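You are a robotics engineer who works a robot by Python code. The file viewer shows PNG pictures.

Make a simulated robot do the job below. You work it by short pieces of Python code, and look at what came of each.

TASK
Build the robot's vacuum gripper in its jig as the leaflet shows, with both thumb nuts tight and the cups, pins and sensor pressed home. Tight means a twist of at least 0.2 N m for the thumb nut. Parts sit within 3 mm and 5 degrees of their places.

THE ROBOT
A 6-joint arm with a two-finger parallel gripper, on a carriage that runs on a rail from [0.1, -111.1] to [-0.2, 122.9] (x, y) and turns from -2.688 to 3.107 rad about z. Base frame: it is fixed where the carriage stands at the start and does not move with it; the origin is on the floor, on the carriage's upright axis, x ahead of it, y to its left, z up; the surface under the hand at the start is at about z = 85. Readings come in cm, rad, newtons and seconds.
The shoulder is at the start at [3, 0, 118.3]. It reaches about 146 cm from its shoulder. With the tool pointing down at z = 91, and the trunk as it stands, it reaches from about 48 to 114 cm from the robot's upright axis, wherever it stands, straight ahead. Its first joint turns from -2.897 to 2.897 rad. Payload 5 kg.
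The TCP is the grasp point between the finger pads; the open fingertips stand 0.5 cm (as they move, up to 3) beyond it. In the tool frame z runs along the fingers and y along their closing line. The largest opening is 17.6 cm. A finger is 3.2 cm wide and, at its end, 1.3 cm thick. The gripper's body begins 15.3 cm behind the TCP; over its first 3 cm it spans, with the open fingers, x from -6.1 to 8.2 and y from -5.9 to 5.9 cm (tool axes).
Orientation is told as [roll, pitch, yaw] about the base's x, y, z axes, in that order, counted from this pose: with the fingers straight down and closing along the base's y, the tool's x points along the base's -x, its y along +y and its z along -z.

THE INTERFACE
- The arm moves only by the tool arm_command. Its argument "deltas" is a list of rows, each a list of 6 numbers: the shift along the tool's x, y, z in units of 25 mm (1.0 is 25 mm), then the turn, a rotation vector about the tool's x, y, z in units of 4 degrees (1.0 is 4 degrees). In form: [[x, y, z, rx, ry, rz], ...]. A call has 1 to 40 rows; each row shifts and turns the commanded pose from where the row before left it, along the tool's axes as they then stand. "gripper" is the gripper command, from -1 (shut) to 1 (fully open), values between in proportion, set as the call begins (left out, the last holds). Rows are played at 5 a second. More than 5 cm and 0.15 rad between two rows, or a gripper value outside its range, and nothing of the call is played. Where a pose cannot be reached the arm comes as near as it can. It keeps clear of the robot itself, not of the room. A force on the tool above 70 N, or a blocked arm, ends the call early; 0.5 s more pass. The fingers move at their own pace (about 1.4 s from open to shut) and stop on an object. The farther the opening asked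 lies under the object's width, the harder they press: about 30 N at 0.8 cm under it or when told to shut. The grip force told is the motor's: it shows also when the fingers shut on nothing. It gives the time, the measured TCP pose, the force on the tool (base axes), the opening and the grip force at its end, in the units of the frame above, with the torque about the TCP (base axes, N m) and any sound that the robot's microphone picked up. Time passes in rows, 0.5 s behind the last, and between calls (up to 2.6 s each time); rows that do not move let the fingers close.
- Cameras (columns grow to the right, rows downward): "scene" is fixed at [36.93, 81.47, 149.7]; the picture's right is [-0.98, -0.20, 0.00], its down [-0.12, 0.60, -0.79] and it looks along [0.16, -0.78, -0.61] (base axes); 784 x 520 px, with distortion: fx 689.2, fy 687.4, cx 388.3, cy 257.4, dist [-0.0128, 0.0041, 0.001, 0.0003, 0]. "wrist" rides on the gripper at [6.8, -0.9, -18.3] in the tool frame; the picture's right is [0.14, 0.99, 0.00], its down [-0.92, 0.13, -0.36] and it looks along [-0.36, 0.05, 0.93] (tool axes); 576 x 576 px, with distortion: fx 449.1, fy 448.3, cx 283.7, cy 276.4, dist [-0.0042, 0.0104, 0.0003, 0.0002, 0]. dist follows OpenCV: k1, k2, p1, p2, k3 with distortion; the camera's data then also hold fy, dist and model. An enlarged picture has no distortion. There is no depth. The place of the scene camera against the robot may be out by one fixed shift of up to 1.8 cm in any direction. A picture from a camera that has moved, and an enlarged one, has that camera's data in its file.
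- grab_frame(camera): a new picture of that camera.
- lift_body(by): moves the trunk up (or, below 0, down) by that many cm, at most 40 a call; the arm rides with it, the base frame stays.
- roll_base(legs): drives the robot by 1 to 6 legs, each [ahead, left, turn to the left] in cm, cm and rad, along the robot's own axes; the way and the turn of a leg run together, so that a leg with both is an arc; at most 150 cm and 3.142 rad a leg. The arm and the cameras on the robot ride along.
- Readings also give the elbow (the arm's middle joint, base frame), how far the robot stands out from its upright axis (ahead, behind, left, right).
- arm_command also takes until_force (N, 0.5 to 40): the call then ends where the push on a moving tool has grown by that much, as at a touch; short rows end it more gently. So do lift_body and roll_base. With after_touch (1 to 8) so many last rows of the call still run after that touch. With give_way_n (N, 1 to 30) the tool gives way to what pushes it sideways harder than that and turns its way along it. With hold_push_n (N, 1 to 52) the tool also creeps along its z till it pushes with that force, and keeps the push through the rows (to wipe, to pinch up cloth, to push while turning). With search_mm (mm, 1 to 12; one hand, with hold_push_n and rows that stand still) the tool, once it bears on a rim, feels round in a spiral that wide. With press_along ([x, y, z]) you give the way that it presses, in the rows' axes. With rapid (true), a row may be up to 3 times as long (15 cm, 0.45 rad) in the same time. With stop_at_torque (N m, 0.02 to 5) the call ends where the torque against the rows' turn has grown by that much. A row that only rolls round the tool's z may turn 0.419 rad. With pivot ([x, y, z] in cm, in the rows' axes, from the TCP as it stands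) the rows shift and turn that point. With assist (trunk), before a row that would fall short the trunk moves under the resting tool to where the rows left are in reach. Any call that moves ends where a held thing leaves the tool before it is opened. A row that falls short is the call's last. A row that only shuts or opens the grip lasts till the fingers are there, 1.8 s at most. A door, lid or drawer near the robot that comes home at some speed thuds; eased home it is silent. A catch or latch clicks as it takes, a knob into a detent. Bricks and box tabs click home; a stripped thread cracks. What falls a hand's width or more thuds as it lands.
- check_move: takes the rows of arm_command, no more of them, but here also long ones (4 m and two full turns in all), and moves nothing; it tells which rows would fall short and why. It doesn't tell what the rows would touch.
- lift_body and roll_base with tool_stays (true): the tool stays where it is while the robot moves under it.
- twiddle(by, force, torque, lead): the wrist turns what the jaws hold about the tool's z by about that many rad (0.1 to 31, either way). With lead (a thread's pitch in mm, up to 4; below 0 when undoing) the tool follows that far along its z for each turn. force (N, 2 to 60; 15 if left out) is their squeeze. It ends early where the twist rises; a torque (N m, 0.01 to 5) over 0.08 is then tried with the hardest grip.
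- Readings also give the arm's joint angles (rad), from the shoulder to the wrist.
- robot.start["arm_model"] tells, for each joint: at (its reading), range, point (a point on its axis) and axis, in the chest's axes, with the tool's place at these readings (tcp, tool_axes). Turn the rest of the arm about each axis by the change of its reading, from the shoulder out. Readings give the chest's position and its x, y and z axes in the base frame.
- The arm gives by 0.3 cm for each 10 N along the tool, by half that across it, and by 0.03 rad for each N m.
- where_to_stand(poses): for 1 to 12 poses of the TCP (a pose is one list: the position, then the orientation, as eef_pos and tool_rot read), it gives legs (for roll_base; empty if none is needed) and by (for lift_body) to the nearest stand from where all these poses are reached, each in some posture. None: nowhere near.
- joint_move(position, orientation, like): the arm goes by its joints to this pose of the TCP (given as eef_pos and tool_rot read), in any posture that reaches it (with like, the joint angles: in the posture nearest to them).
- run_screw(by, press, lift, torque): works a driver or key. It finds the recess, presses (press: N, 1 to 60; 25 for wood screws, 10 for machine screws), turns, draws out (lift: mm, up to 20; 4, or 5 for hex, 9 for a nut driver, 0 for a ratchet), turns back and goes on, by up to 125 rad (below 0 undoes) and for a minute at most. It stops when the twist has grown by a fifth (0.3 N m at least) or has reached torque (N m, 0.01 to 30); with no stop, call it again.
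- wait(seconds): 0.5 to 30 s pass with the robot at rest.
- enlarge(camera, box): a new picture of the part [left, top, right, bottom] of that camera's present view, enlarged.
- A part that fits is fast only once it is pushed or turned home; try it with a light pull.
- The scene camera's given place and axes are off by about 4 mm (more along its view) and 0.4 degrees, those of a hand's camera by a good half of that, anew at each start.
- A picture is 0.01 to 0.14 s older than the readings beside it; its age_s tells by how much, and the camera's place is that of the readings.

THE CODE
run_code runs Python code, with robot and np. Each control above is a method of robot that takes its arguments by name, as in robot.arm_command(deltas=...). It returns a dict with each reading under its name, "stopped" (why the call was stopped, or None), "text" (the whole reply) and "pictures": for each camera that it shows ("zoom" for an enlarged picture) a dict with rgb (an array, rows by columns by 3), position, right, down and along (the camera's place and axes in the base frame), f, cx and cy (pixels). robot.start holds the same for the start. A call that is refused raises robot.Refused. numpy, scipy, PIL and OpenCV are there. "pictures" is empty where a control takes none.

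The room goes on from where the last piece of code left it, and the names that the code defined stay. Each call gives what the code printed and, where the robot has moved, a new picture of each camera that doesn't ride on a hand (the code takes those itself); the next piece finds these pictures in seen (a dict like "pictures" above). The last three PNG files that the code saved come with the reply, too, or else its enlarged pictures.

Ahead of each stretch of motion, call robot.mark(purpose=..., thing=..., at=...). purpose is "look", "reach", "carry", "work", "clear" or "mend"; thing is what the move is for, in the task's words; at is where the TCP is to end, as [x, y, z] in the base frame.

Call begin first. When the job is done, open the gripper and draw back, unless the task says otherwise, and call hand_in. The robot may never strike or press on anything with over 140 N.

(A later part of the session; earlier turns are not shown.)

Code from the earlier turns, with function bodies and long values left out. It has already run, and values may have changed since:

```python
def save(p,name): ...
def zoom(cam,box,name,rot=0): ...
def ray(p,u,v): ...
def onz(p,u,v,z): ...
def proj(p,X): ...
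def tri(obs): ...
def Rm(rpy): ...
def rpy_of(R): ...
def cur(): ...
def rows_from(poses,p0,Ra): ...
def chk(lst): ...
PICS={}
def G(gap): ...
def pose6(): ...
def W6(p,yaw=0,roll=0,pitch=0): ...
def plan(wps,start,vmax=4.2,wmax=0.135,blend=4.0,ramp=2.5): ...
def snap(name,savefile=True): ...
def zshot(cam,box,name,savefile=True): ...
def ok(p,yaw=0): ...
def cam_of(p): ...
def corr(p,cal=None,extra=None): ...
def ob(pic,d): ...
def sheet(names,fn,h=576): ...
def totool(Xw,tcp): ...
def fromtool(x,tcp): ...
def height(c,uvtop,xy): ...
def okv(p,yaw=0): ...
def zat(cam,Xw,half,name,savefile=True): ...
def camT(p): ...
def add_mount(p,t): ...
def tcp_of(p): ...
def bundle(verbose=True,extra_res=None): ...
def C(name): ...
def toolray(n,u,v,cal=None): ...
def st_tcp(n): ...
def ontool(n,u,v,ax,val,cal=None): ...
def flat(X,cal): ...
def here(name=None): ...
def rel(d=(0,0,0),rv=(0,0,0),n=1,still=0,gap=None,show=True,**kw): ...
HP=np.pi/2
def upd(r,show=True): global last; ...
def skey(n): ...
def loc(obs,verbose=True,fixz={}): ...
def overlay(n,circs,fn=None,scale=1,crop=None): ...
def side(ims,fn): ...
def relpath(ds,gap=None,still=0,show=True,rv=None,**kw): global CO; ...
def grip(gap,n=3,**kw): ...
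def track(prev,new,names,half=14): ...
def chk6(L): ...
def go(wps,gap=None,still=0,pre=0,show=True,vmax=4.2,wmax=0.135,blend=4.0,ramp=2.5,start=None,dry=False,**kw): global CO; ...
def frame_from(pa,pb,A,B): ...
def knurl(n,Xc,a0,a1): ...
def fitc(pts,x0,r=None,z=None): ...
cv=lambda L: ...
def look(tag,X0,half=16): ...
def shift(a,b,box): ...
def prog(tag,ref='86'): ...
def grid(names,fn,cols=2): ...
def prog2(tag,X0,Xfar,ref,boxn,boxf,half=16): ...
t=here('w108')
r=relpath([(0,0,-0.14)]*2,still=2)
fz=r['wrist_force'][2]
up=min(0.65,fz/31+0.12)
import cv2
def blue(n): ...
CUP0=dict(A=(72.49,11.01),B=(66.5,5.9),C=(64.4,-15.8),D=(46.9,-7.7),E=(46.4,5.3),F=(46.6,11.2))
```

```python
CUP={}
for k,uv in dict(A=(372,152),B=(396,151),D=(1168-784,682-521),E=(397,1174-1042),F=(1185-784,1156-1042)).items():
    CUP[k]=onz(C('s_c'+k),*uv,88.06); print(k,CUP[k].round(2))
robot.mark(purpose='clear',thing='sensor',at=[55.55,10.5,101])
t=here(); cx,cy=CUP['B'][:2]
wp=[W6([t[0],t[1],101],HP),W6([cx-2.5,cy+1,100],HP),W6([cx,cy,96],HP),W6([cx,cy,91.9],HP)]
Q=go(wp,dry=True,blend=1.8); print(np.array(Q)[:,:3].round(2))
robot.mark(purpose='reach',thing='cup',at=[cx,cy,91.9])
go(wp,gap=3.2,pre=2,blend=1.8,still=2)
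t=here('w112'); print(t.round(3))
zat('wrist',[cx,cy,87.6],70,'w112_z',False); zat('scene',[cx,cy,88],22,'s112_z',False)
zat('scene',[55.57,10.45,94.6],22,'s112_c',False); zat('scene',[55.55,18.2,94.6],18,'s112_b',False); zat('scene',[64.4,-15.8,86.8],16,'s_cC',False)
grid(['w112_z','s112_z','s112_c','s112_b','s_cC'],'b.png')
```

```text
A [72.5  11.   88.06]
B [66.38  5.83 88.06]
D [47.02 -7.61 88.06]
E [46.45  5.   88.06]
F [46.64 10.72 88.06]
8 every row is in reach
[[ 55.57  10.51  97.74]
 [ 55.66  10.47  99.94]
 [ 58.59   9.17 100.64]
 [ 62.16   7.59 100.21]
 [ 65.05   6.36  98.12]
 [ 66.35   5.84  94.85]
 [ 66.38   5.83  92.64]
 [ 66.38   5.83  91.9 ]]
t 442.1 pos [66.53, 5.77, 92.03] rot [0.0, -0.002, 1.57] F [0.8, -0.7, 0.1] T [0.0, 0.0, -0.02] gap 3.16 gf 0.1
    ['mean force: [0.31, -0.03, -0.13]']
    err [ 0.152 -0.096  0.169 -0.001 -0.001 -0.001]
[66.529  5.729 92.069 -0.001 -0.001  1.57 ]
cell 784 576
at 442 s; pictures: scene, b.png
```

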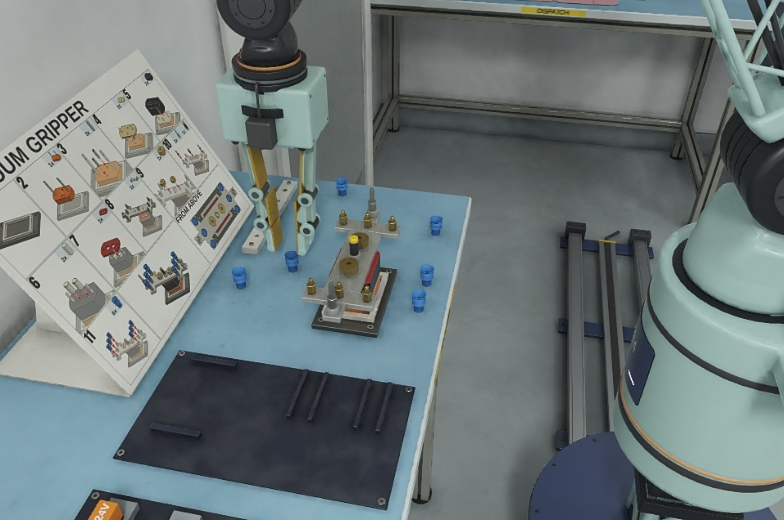

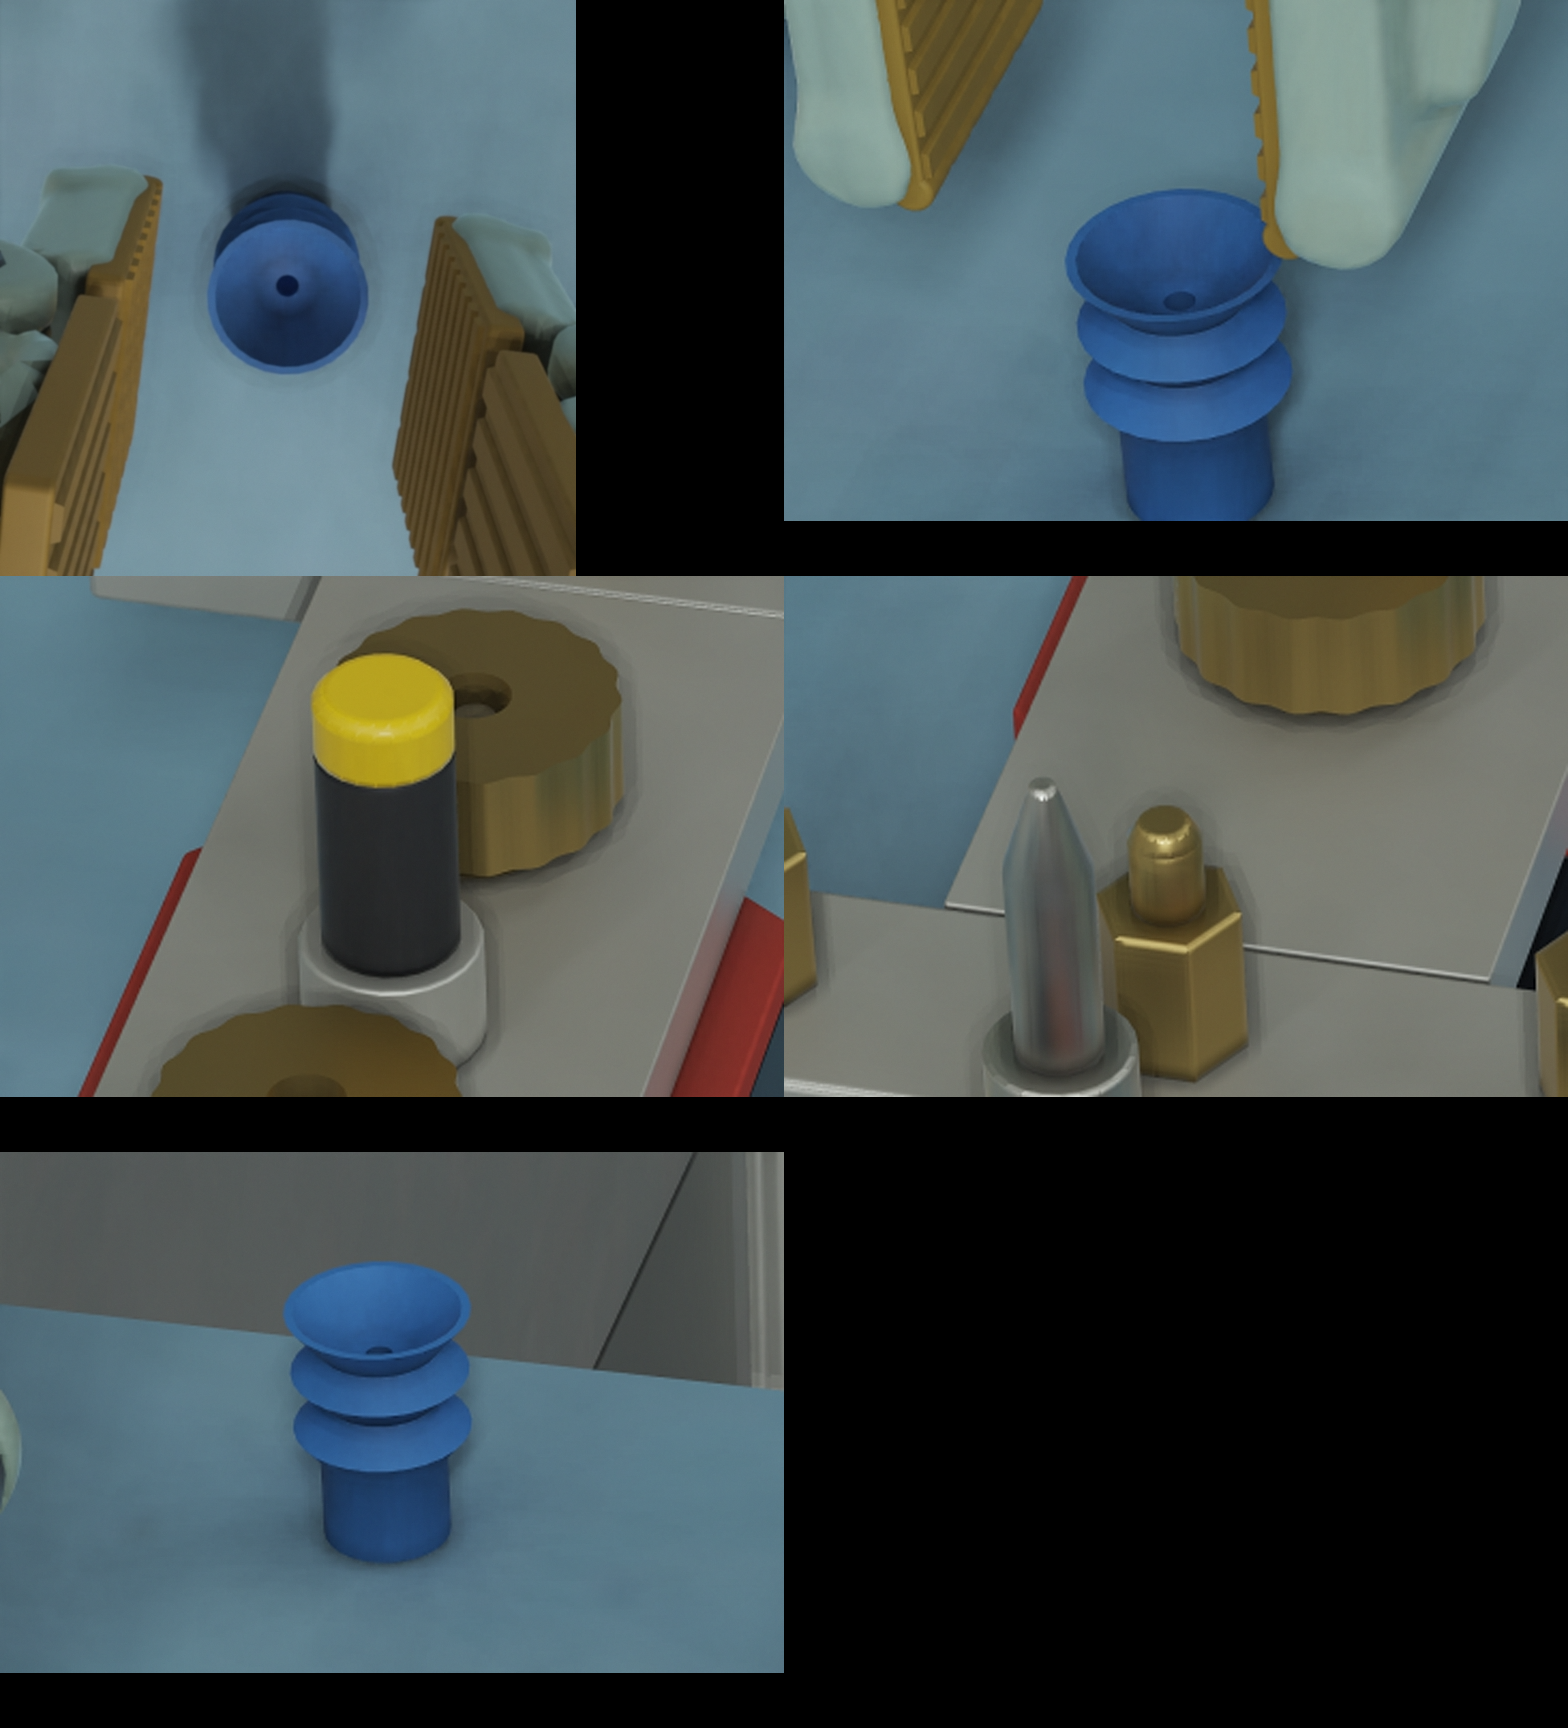

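```python
CUP['C']=onz(C('s_cC'),378,1310-1152,88.06); print('C',CUP['C'].round(2))
b5=onz(C('s112_b'),1164-784,820-576,94.79); print('B5',b5.round(3))
X=ontool('w112_z',288,297,2,t[2]-88.06); print(X.round(3), np.linalg.norm(ontool('w112_z',208,297,2,t[2]-88.06)-ontool('w112_z',368,297,2,t[2]-88.06)))
d=Rm(t[3:])@np.array([X[0],X[1]-0.02,0]); print(d.round(3))
robot.mark(purpose='reach',thing='cup',at=[cx,cy,89.0])
dz=t[2]-89.05
relpath([(d[0]*0.8,d[1]*0.7,-0.25*dz),(0,0,-0.4*dz),(0,0,-0.25*dz),(0,0,-0.1*dz)],gap=2.7,still=2)
t=here('w113'); print(t.round(3))
zat('wrist',[cx,cy,87.9],70,'w113_z',False); zat('scene',[cx,cy,87],22,'s113_z',False)
grid(['w113_z','s113_z'],'b.png')
```

```text
C [ 64.51 -15.84  88.06]
B5 [55.625 18.243 94.79 ]
[-0.104  0.141  4.009] 2.016567781440798
[-0.121  0.104 -0.   ]
t 443.4 pos [66.41, 5.97, 88.95] rot [0.002, 0.0, 1.57] F [-0.3, 0.9, -0.3] T [0.02, -0.02, -0.01] gap 2.72 gf 0.1
    ['mean force: [-0.15, -0.39, -0.15]']
[66.286  5.967 88.98   0.002 -0.001  1.569]
cell 784 576
at 443 s; pictures: scene, b.png
```

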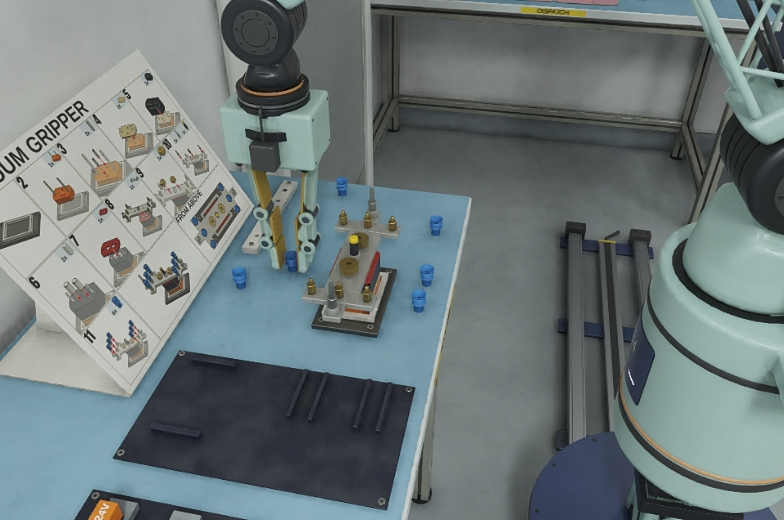

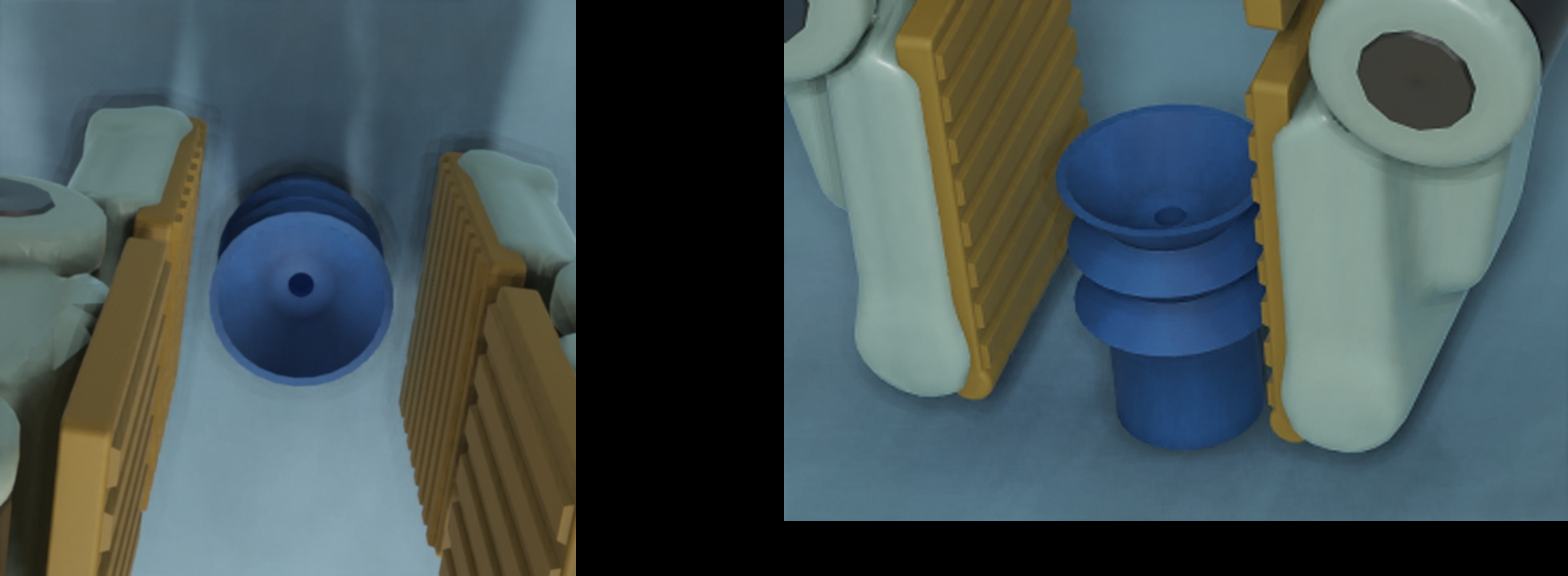

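```python
print(ontool('w113_z',301,298.5,2,t[2]-88.06).round(3))
grip(-1,3)
t=here('w114'); print(t.round(3))
zat('wrist',[cx,cy,87.9],70,'w114_z',False); zat('scene',[cx,cy,87],22,'s114_z',False)
grid(['w114_z','s114_z'],'b.png')
```

```text
[ 0.103 -0.065  0.92 ]
t 444.6 pos [66.41, 5.97, 88.96] rot [0.002, 0.0, 1.57] F [0.2, 0.1, -0.3] T [0.01, 0.0, 0.0] gap 1.84 gf 29.5
    ['mean force: [-0.06, 0.15, 0.3]']
[66.285  5.968 88.99   0.002 -0.001  1.569]
cell 784 576
at 445 s; pictures: scene, b.png
```

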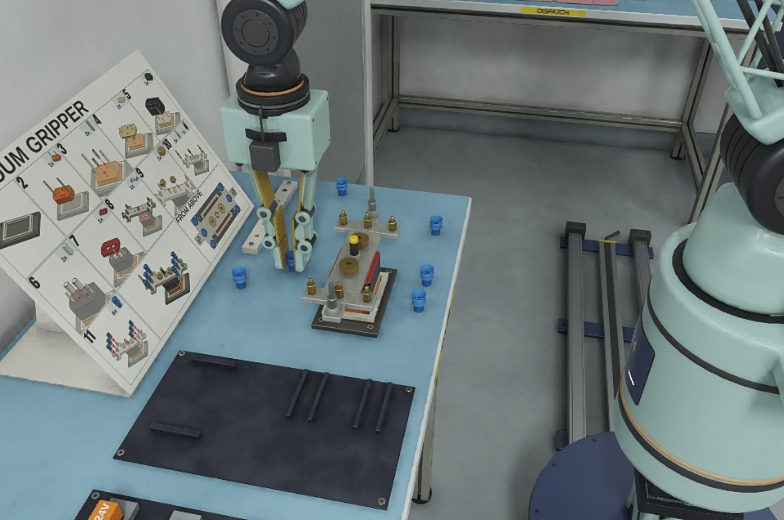

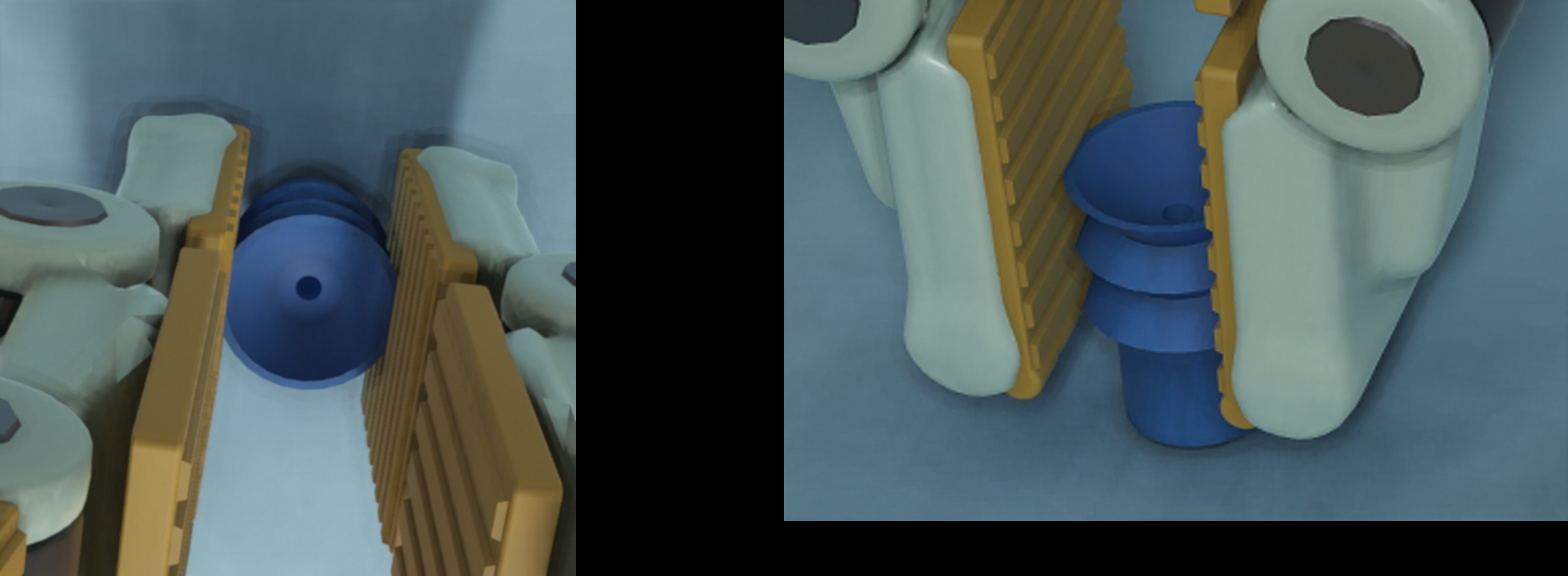

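```python
ct=ontool('w114_z',309,301.5,2,t[2]-88.06); print(ct.round(3))
tx,ty=55.6,18.243+ct[0]
robot.mark(purpose='carry',thing='cup',at=[tx,ty,98.85])
wp=[W6([t[0],t[1],95],HP),W6([63,11,101],HP),W6([tx,ty,101.3],HP),W6([tx,ty,98.85],HP)]
go(wp,blend=1.8,still=2)
t=here('w115'); print(t.round(3))
zat('scene',[55.6,18.24,95.0],18,'s115_z',False); zat('wrist',[55.6,18.24,95.0],130,'w115_z',False); zat('scene',[55.55,2.6,94.6],16,'s115_m',False)
grid(['s115_z','w115_z'],'b.png')
```

```text
[0.081 0.019 0.93 ]
t 447.0 pos [55.59, 18.13, 98.96] rot [0.002, -0.002, 1.57] F [0.3, 0.0, -0.2] T [0.01, -0.01, 0.01] gap 1.84 gf 29.5
    ['mean force: [0.4, -0.01, -0.48]']
    err [ 0.038 -0.146  0.106  0.001 -0.001 -0.001]
[55.638 18.177 98.956  0.001 -0.001  1.569]
cell 784 576
at 447 s; pictures: scene, b.png
```

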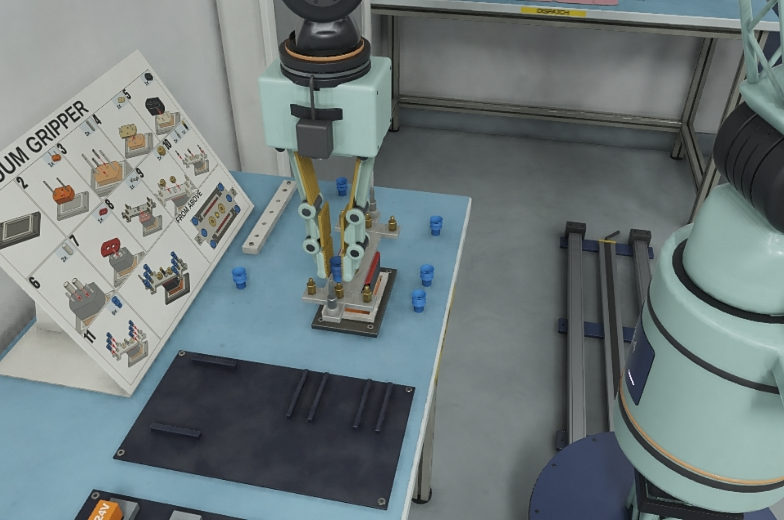

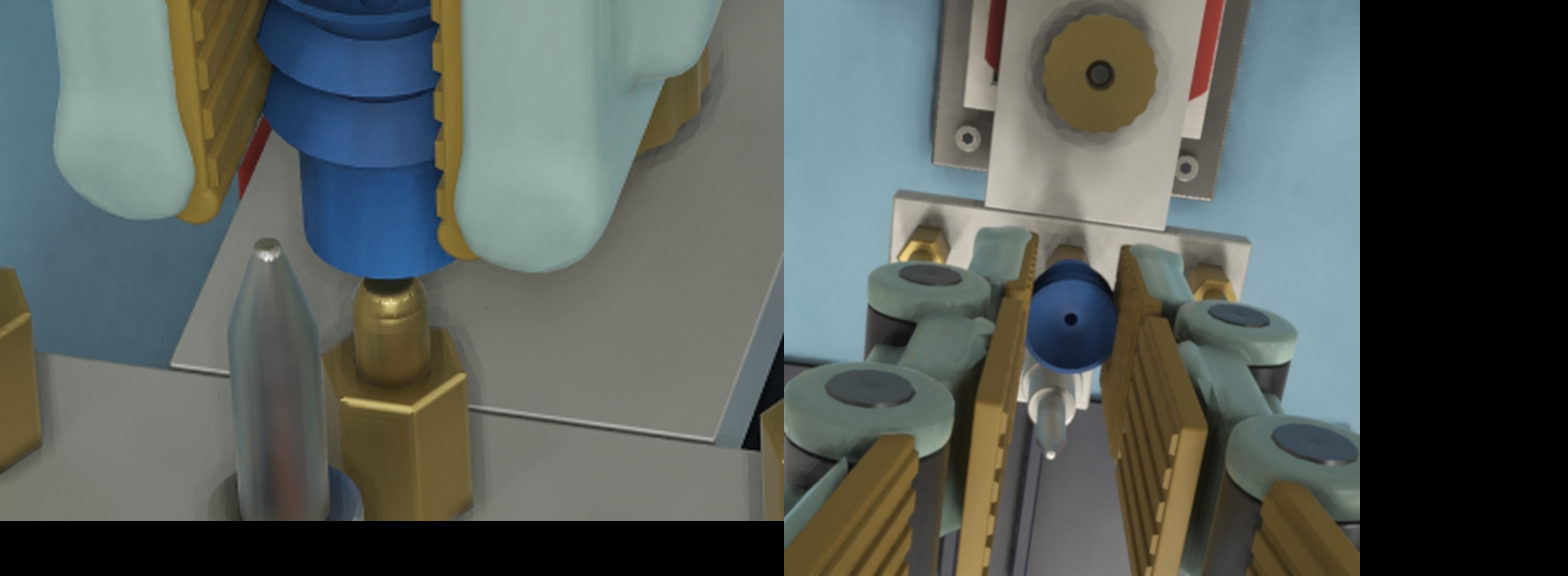

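```python
c=C('w115_z'); a=onz(c,1100-784,75,94.03); b=onz(c,1051-784,454,97.47); print(a,b,np.linalg.norm((a-b)[:2]))
bw=a+(b-a)*(7.8-2.9)/(10.8-2.9); print('barb wrist',bw[:2].round(3),'tool',totool([bw[0],bw[1],94.79],t).round(3))
print('cup',ontool('w115_z',1070.5-784,325.5,2,0.93).round(3))
c=C('s115_z'); print('barb scene',onz(c,388.5,283,94.79))
for z in (95.2,95.3,95.4): print(z,fitc({'s115_z':[(307,240),(320,258),(345,273),(385,279),(420,276),(445,266)]},[55.6,18.2,z,0.7],r=0.7,z=z))
# neck radius on the bench
print(fitc({'s_cB':[(347,392),(358,413),(385,428),(420,431),(455,425),(483,407),(494,383)]},[66.38,5.83,85.33,0.7],z=85.33))
```

```text
[55.614 13.497 94.03 ] [55.662 21.348 97.47 ] 7.851173606015063
barb wrist [55.644 18.367] tool [-0.186 -0.011  4.166]
cup [0.102 0.005 0.93 ]
barb scene [55.621 18.272 94.79 ]
95.2 (array([55.638, 18.018, 95.2  ,  0.7  ]), 0.007316947901771287)
95.3 (array([55.602, 18.133, 95.3  ,  0.7  ]), 0.007554558887679086)
95.4 (array([55.566, 18.247, 95.4  ,  0.7  ]), 0.0077916672809817955)
(array([66.343,  5.916, 85.33 ,  0.693]), 0.011412662363961656)
at 447 s; pictures: none, as the robot has not moved
```

```python
relpath([(0,0.17,-0.12),(0,0,-0.1)],still=2)
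t=here('w116'); print(t.round(3))
zat('scene',[55.6,18.24,95.0],18,'s116_z',False); zat('wrist',[55.6,18.24,95.0],130,'w116_z',False)
print('cup',shift('s115_z','s116_z',(290,100,430,275)))
grid(['s116_z','w116_z'],'b.png')
```

```text
t 447.9 pos [55.73, 18.33, 98.74] rot [0.002, 0.0, 1.57] F [0.1, 0.1, -0.7] T [0.01, 0.0, 0.03] gap 1.84 gf 29.1
    ['mean force: [-0.13, 0.2, -0.19]']
[55.656 18.386 98.696  0.003 -0.001  1.569]
cup (-11, 46, 0.92)
cell 784 576
at 448 s; pictures: scene, b.png
```

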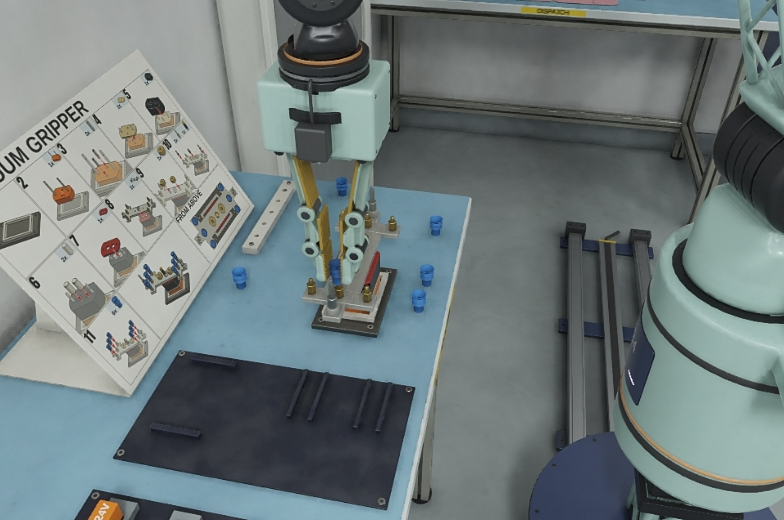

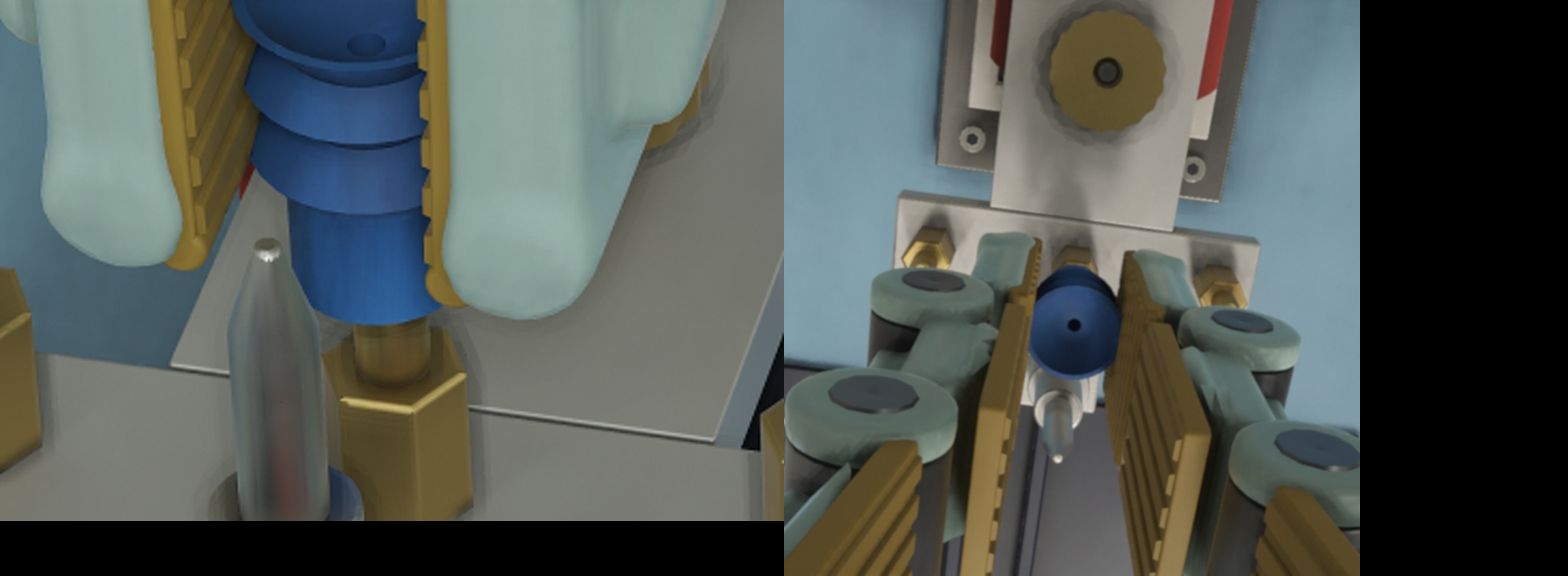

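```python
c=C('w116_z'); a=onz(c,1107.5-784,73,94.03); b=onz(c,1058-784,458,97.47); print(a,b,np.linalg.norm((a-b)[:2]))
bw=a+(b-a)*(7.8-2.9)/(10.8-2.9); print('barb wrist',bw[:2].round(3),'tool',totool([bw[0],bw[1],94.79],t).round(3))
print('cup',ontool('w116_z',1073.5-784,332,2,0.93).round(3))
for z in (94.9,95.0,95.1): print(z,fitc({'s116_z':[(294,286),(307,304),(332,319),(372,325),(407,322),(432,312)]},[55.6,18.2,z,0.7],r=0.693,z=z))
print(shift('s115_z','s116_z',(300,170,420,270)),shift('s115_z','s116_z',(50,100,220,230)))
```

```text
[55.444 13.516 94.03 ] [55.502 21.365 97.47 ] 7.848791312433558
barb wrist [55.48  18.384] tool [0.005 0.163 3.906]
cup [ 0.086 -0.001  0.93 ]
94.9 (array([55.699, 18.246, 94.9  ,  0.693]), 0.006533377672770291)
95.0 (array([55.663, 18.36 , 95.   ,  0.693]), 0.0062834186219570265)
95.1 (array([55.627, 18.474, 95.1  ,  0.693]), 0.0060977443776975004)
(-11, 44, 0.9) (-12, 47, 1.0)
at 448 s; pictures: none, as the robot has not moved
```

```python
for n,zt,ua,ub,uc in (('w115_z',98.9,(1100,75),(1051,454),(1070.5,325.5)),('w116_z',98.64,(1107.5,73),(1058,458),(1073.5,332))):
    a=ontool(n,ua[0]-784,ua[1],2,zt-94.03); b=ontool(n,ub[0]-784,ub[1],2,zt-97.47); bw=a+(b-a)*4.9/7.9
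    print(n,a.round(3),b.round(3),'barb',bw[:2].round(3),'cup',ontool(n,uc[0]-784,uc[1],2,0.93)[:2].round(3))
```

```text
w115_z [4.733 0.058 4.87 ] [-3.097  0.024  1.43 ] barb [-0.124  0.037] cup [0.102 0.005]
w116_z [4.932 0.11  4.61 ] [-2.914  0.081  1.17 ] barb [0.065 0.092] cup [ 0.086 -0.001]
at 448 s; pictures: none, as the robot has not moved
```

```python
robot.mark(purpose='work',thing='cup',at=[55.6,18.35,97.65])
relpath([(-0.06,0,-0.08)]+[(0,0,-0.13)]*5,still=2,until_force=4)
t=here('w117'); print(t.round(3))
prog2('117',[55.6,18.24,95.0],[55.55,2.6,94.6],'115',(340,380,480,510),(300,200,480,480),half=18)
print('finger',shift('s115_z','s117_z',(50,100,220,230)),'cup',shift('s115_z','s117_z',(300,100,420,200)))
```

```text
t 449.7 pos [55.59, 18.44, 98.11] rot [0.002, 0.0, 1.57] F [1.1, 0.0, -0.4] T [-0.05, -0.04, 0.03] gap 1.84 gf 29.4
    ["stopped in row 7: the force on the tool changed by as much as was asked; the commanded pose now lies on the row's line, as far along as the tool got"]
[55.527 18.441 98.21   0.002 -0.001  1.57 ]
near (7, 2, 0.98) far (0, 41, 0.49)
cell 784 521
finger (4, 88, 0.99) cup (4, 87, 0.96)
at 450 s; pictures: scene, b.png
```

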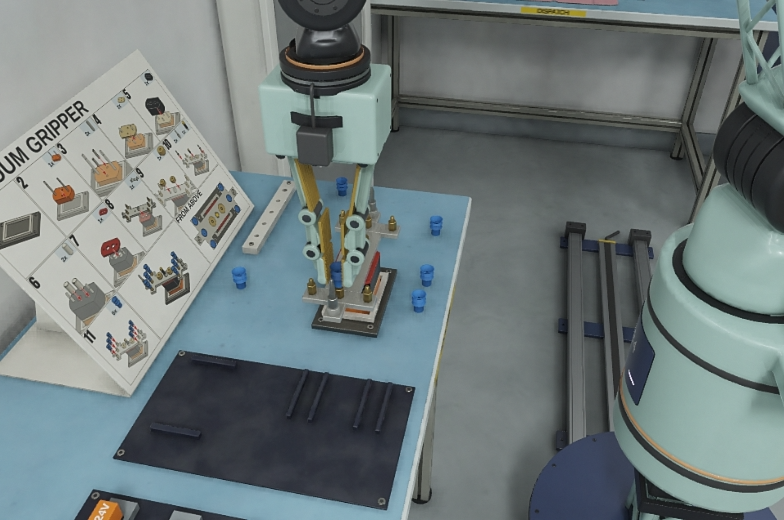

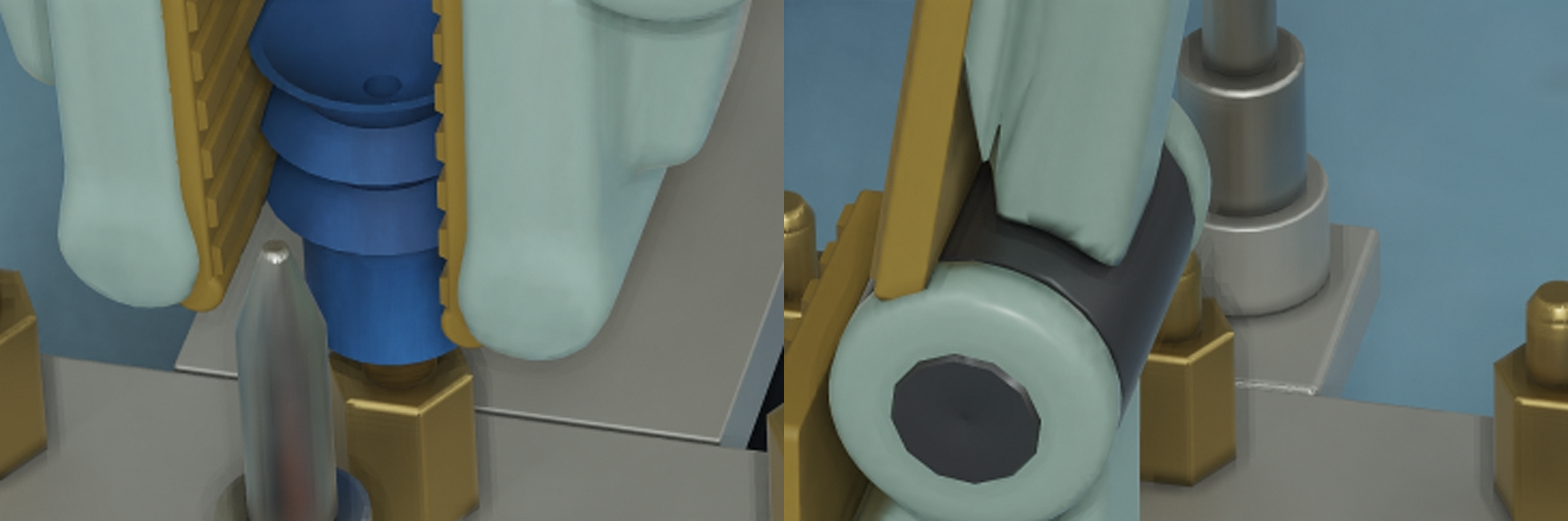

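```python
zat('scene',[52.0,2.6,94.2],16,'s117_m',False)
relpath([(0.004,-0.018,-0.12)]*5,still=2)
prog2('118',[55.6,18.24,95.0],[52.0,2.6,94.2],'117',(350,430,490,515),(330,150,480,450),half=18)
print('finger',shift('s117_z','s118_z',(50,150,220,320)),'cup',shift('s117_z','s118_z',(300,100,420,260)))
```

```text
t 451.2 pos [55.44, 18.38, 97.78] rot [0.001, -0.006, 1.568] F [-1.0, 2.5, 6.7] T [0.11, 0.08, 0.01] gap 1.84 gf 29.5
    ['mean force: [-1.45, 2.57, 5.68]']
near (-1, 0, 0.99) far (0, 0, 1.0)
cell 784 521
finger (2, 38, 0.99) cup (3, 39, 0.97)
at 451 s; pictures: scene, b.png
```

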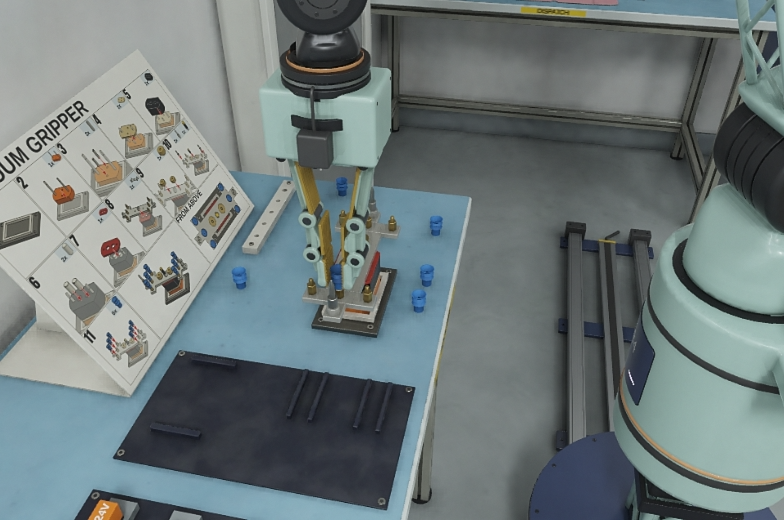

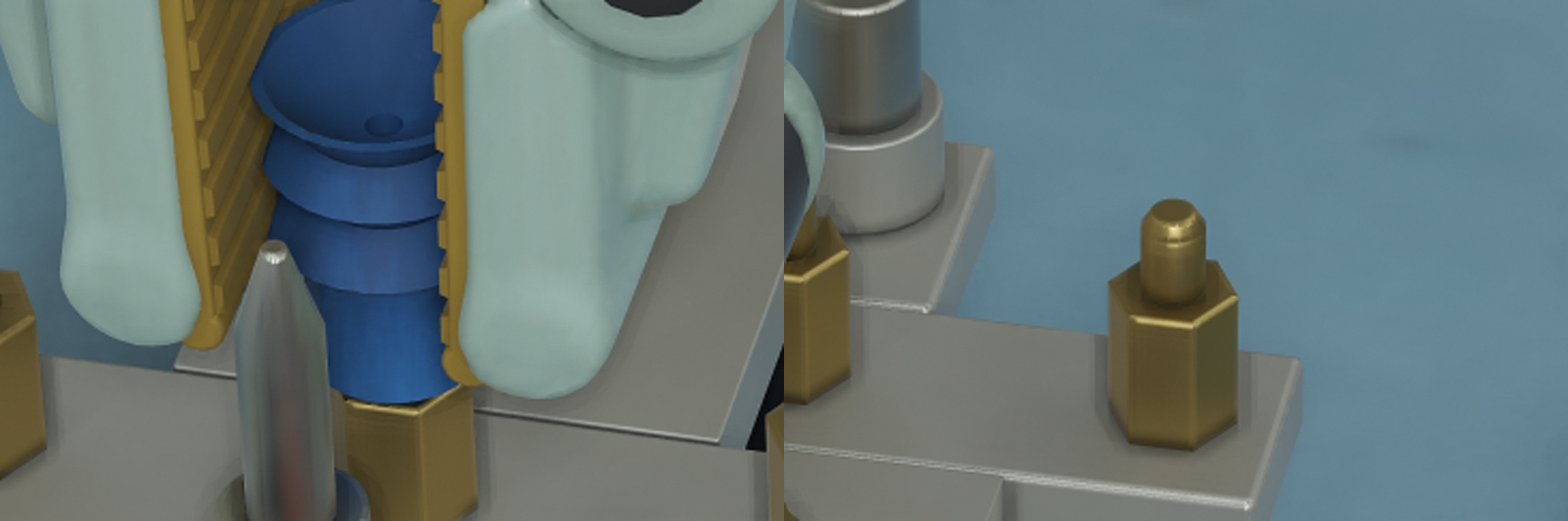

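```python
relpath([(-0.005,-0.012,-0.13)]*3,still=2)
prog2('119',[55.6,18.24,95.0],[52.0,2.6,94.2],'117',(350,430,490,515),(330,150,480,450),half=18)
print('finger',shift('s117_z','s119_z',(50,150,220,320)),'cup',shift('s117_z','s119_z',(300,100,420,260)))
```

```text
t 452.3 pos [55.42, 18.33, 97.63] rot [0.0, -0.004, 1.571] F [1.0, 2.9, 11.6] T [0.08, -0.06, 0.01] gap 1.84 gf 29.8
    ['mean force: [0.96, 3.17, 10.88]', 'heard: snap']
near (2, 0, 0.98) far (0, -2, 1.0)
cell 784 521
finger (8, 56, 0.96) cup (11, 58, 0.93)
at 452 s; pictures: scene, b.png
```

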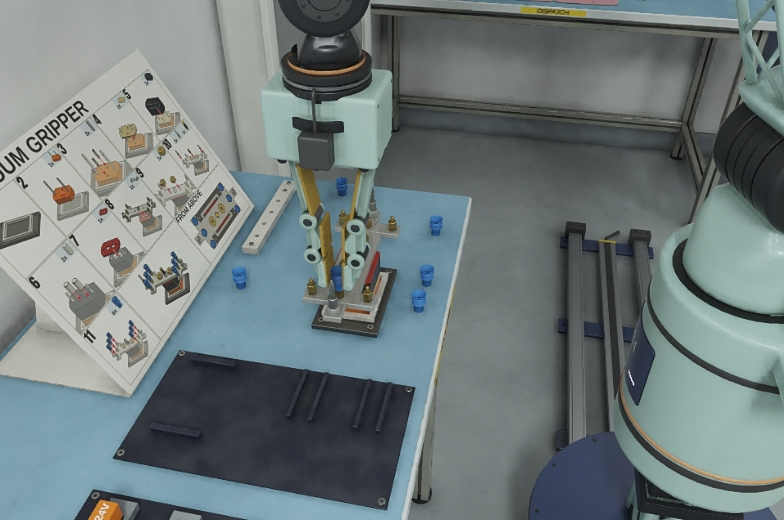

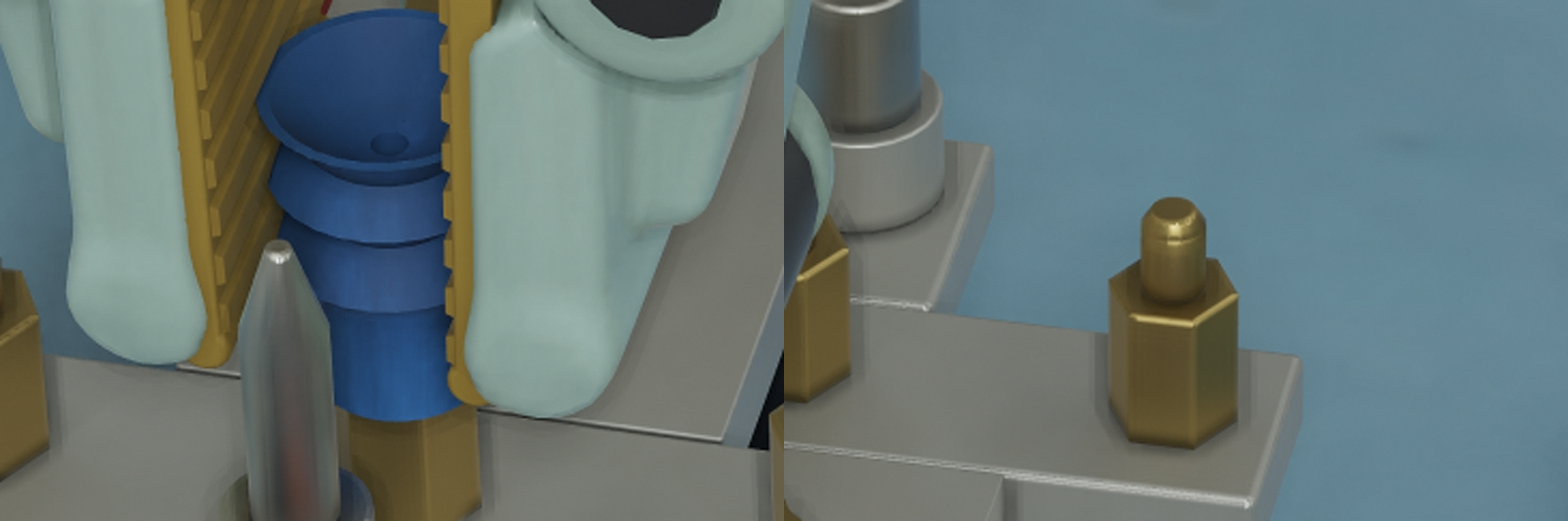

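```python
relpath([(0.005,0.03,0.18)]*3,still=2)
prog2('120',[55.6,18.24,95.0],[52.0,2.6,94.2],'117',(350,430,490,515),(330,150,480,450),half=18)
print('finger',shift('s119_z','s120_z',(50,150,220,320)),'cup',shift('s119_z','s120_z',(300,100,420,260)))
```

```text
t 453.4 pos [55.44, 18.32, 97.65] rot [0.002, -0.001, 1.572] F [0.1, -0.2, -2.1] T [0.07, -0.03, 0.0] gap 1.84 gf 29.3
    ['mean force: [0.1, 0.54, -2.08]']
near (3, -3, 0.98) far (0, -2, 1.0)
cell 784 521
finger (-1, -2, 1.0) cup (0, -2, 0.99)
at 453 s; pictures: scene, b.png
```

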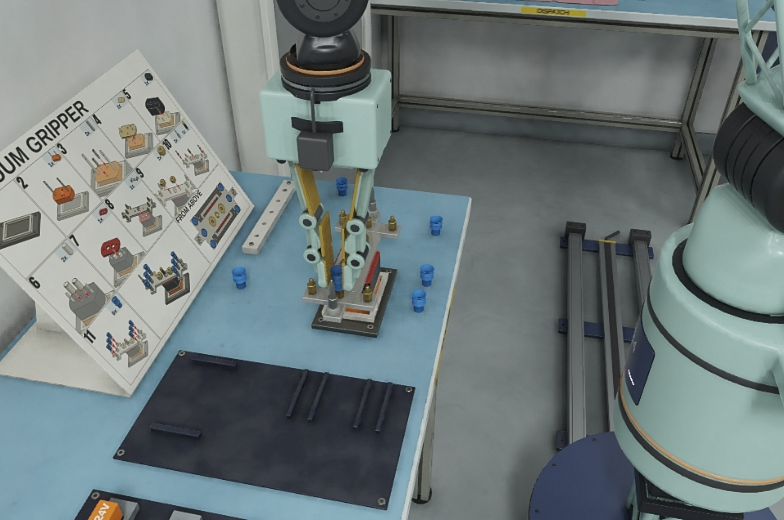

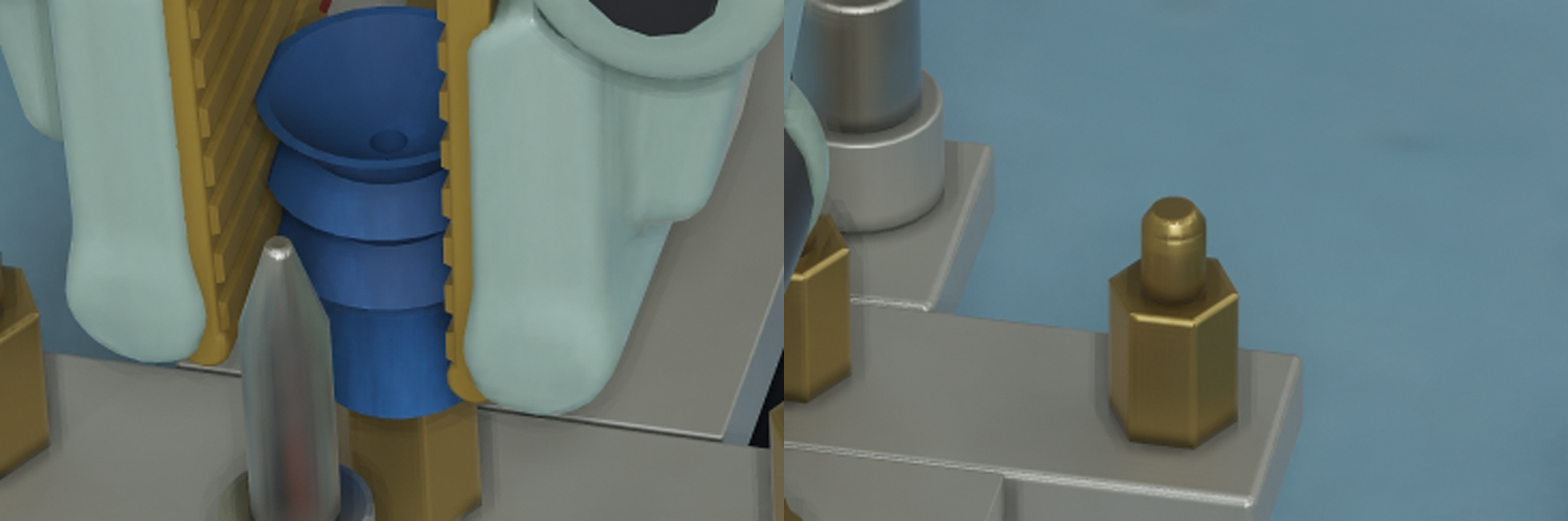

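```python
t=here(); cx,cy=CUP['D'][:2]
wp=[W6([t[0],t[1],101.8],HP),W6([53.5,1,101.5],HP),W6([48.3,-6.2,98.5],HP),W6([cx,cy,95.5],HP),W6([cx,cy,91.9],HP)]
Q=go(wp,dry=True,blend=1.8); print(np.array(Q)[:,:3].round(2))
robot.mark(purpose='clear',thing='cup',at=[t[0],t[1],101.8])
robot.mark(purpose='reach',thing='cup 2',at=[cx,cy,91.9])
go(wp,gap=3.1,pre=2,blend=1.8,still=2)
t=here('w121'); print(t.round(3))
zat('wrist',[cx,cy,87.6],70,'w121_z',False); zat('scene',[cx,cy,88],22,'s121_z',False)
zat('scene',[55.55,18.2,95.2],22,'s121_c',False); zat('scene',[55.55,2.6,94.6],18,'s121_b',False)
grid(['w121_z','s121_z','s121_c','s121_b'],'b.png')
```

```text
12 every row is in reach
[[ 55.46  18.3   98.44]
 [ 55.45  18.23 100.67]
 [ 55.1   15.11 101.74]
 [ 54.65  11.18 101.68]
 [ 54.21   7.24 101.61]
 [ 53.76   3.31 101.54]
 [ 52.53  -0.34 100.94]
 [ 50.34  -3.38  99.68]
 [ 48.22  -6.25  98.03]
 [ 47.09  -7.53  94.88]
 [ 47.02  -7.61  92.65]
 [ 47.02  -7.61  91.9 ]]
t 457.2 pos [47.18, -7.49, 92.22] rot [0.002, -0.001, 1.572] F [0.2, 0.3, -0.3] T [-0.03, -0.01, -0.02] gap 3.08 gf 0.1
    ['mean force: [-0.1, -0.19, -0.48]']
    err [ 0.124  0.015  0.337  0.003 -0.001  0.   ]
[47.144 -7.591 92.237  0.003 -0.001  1.571]
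cell 784 576
at 457 s; pictures: scene, b.png
```

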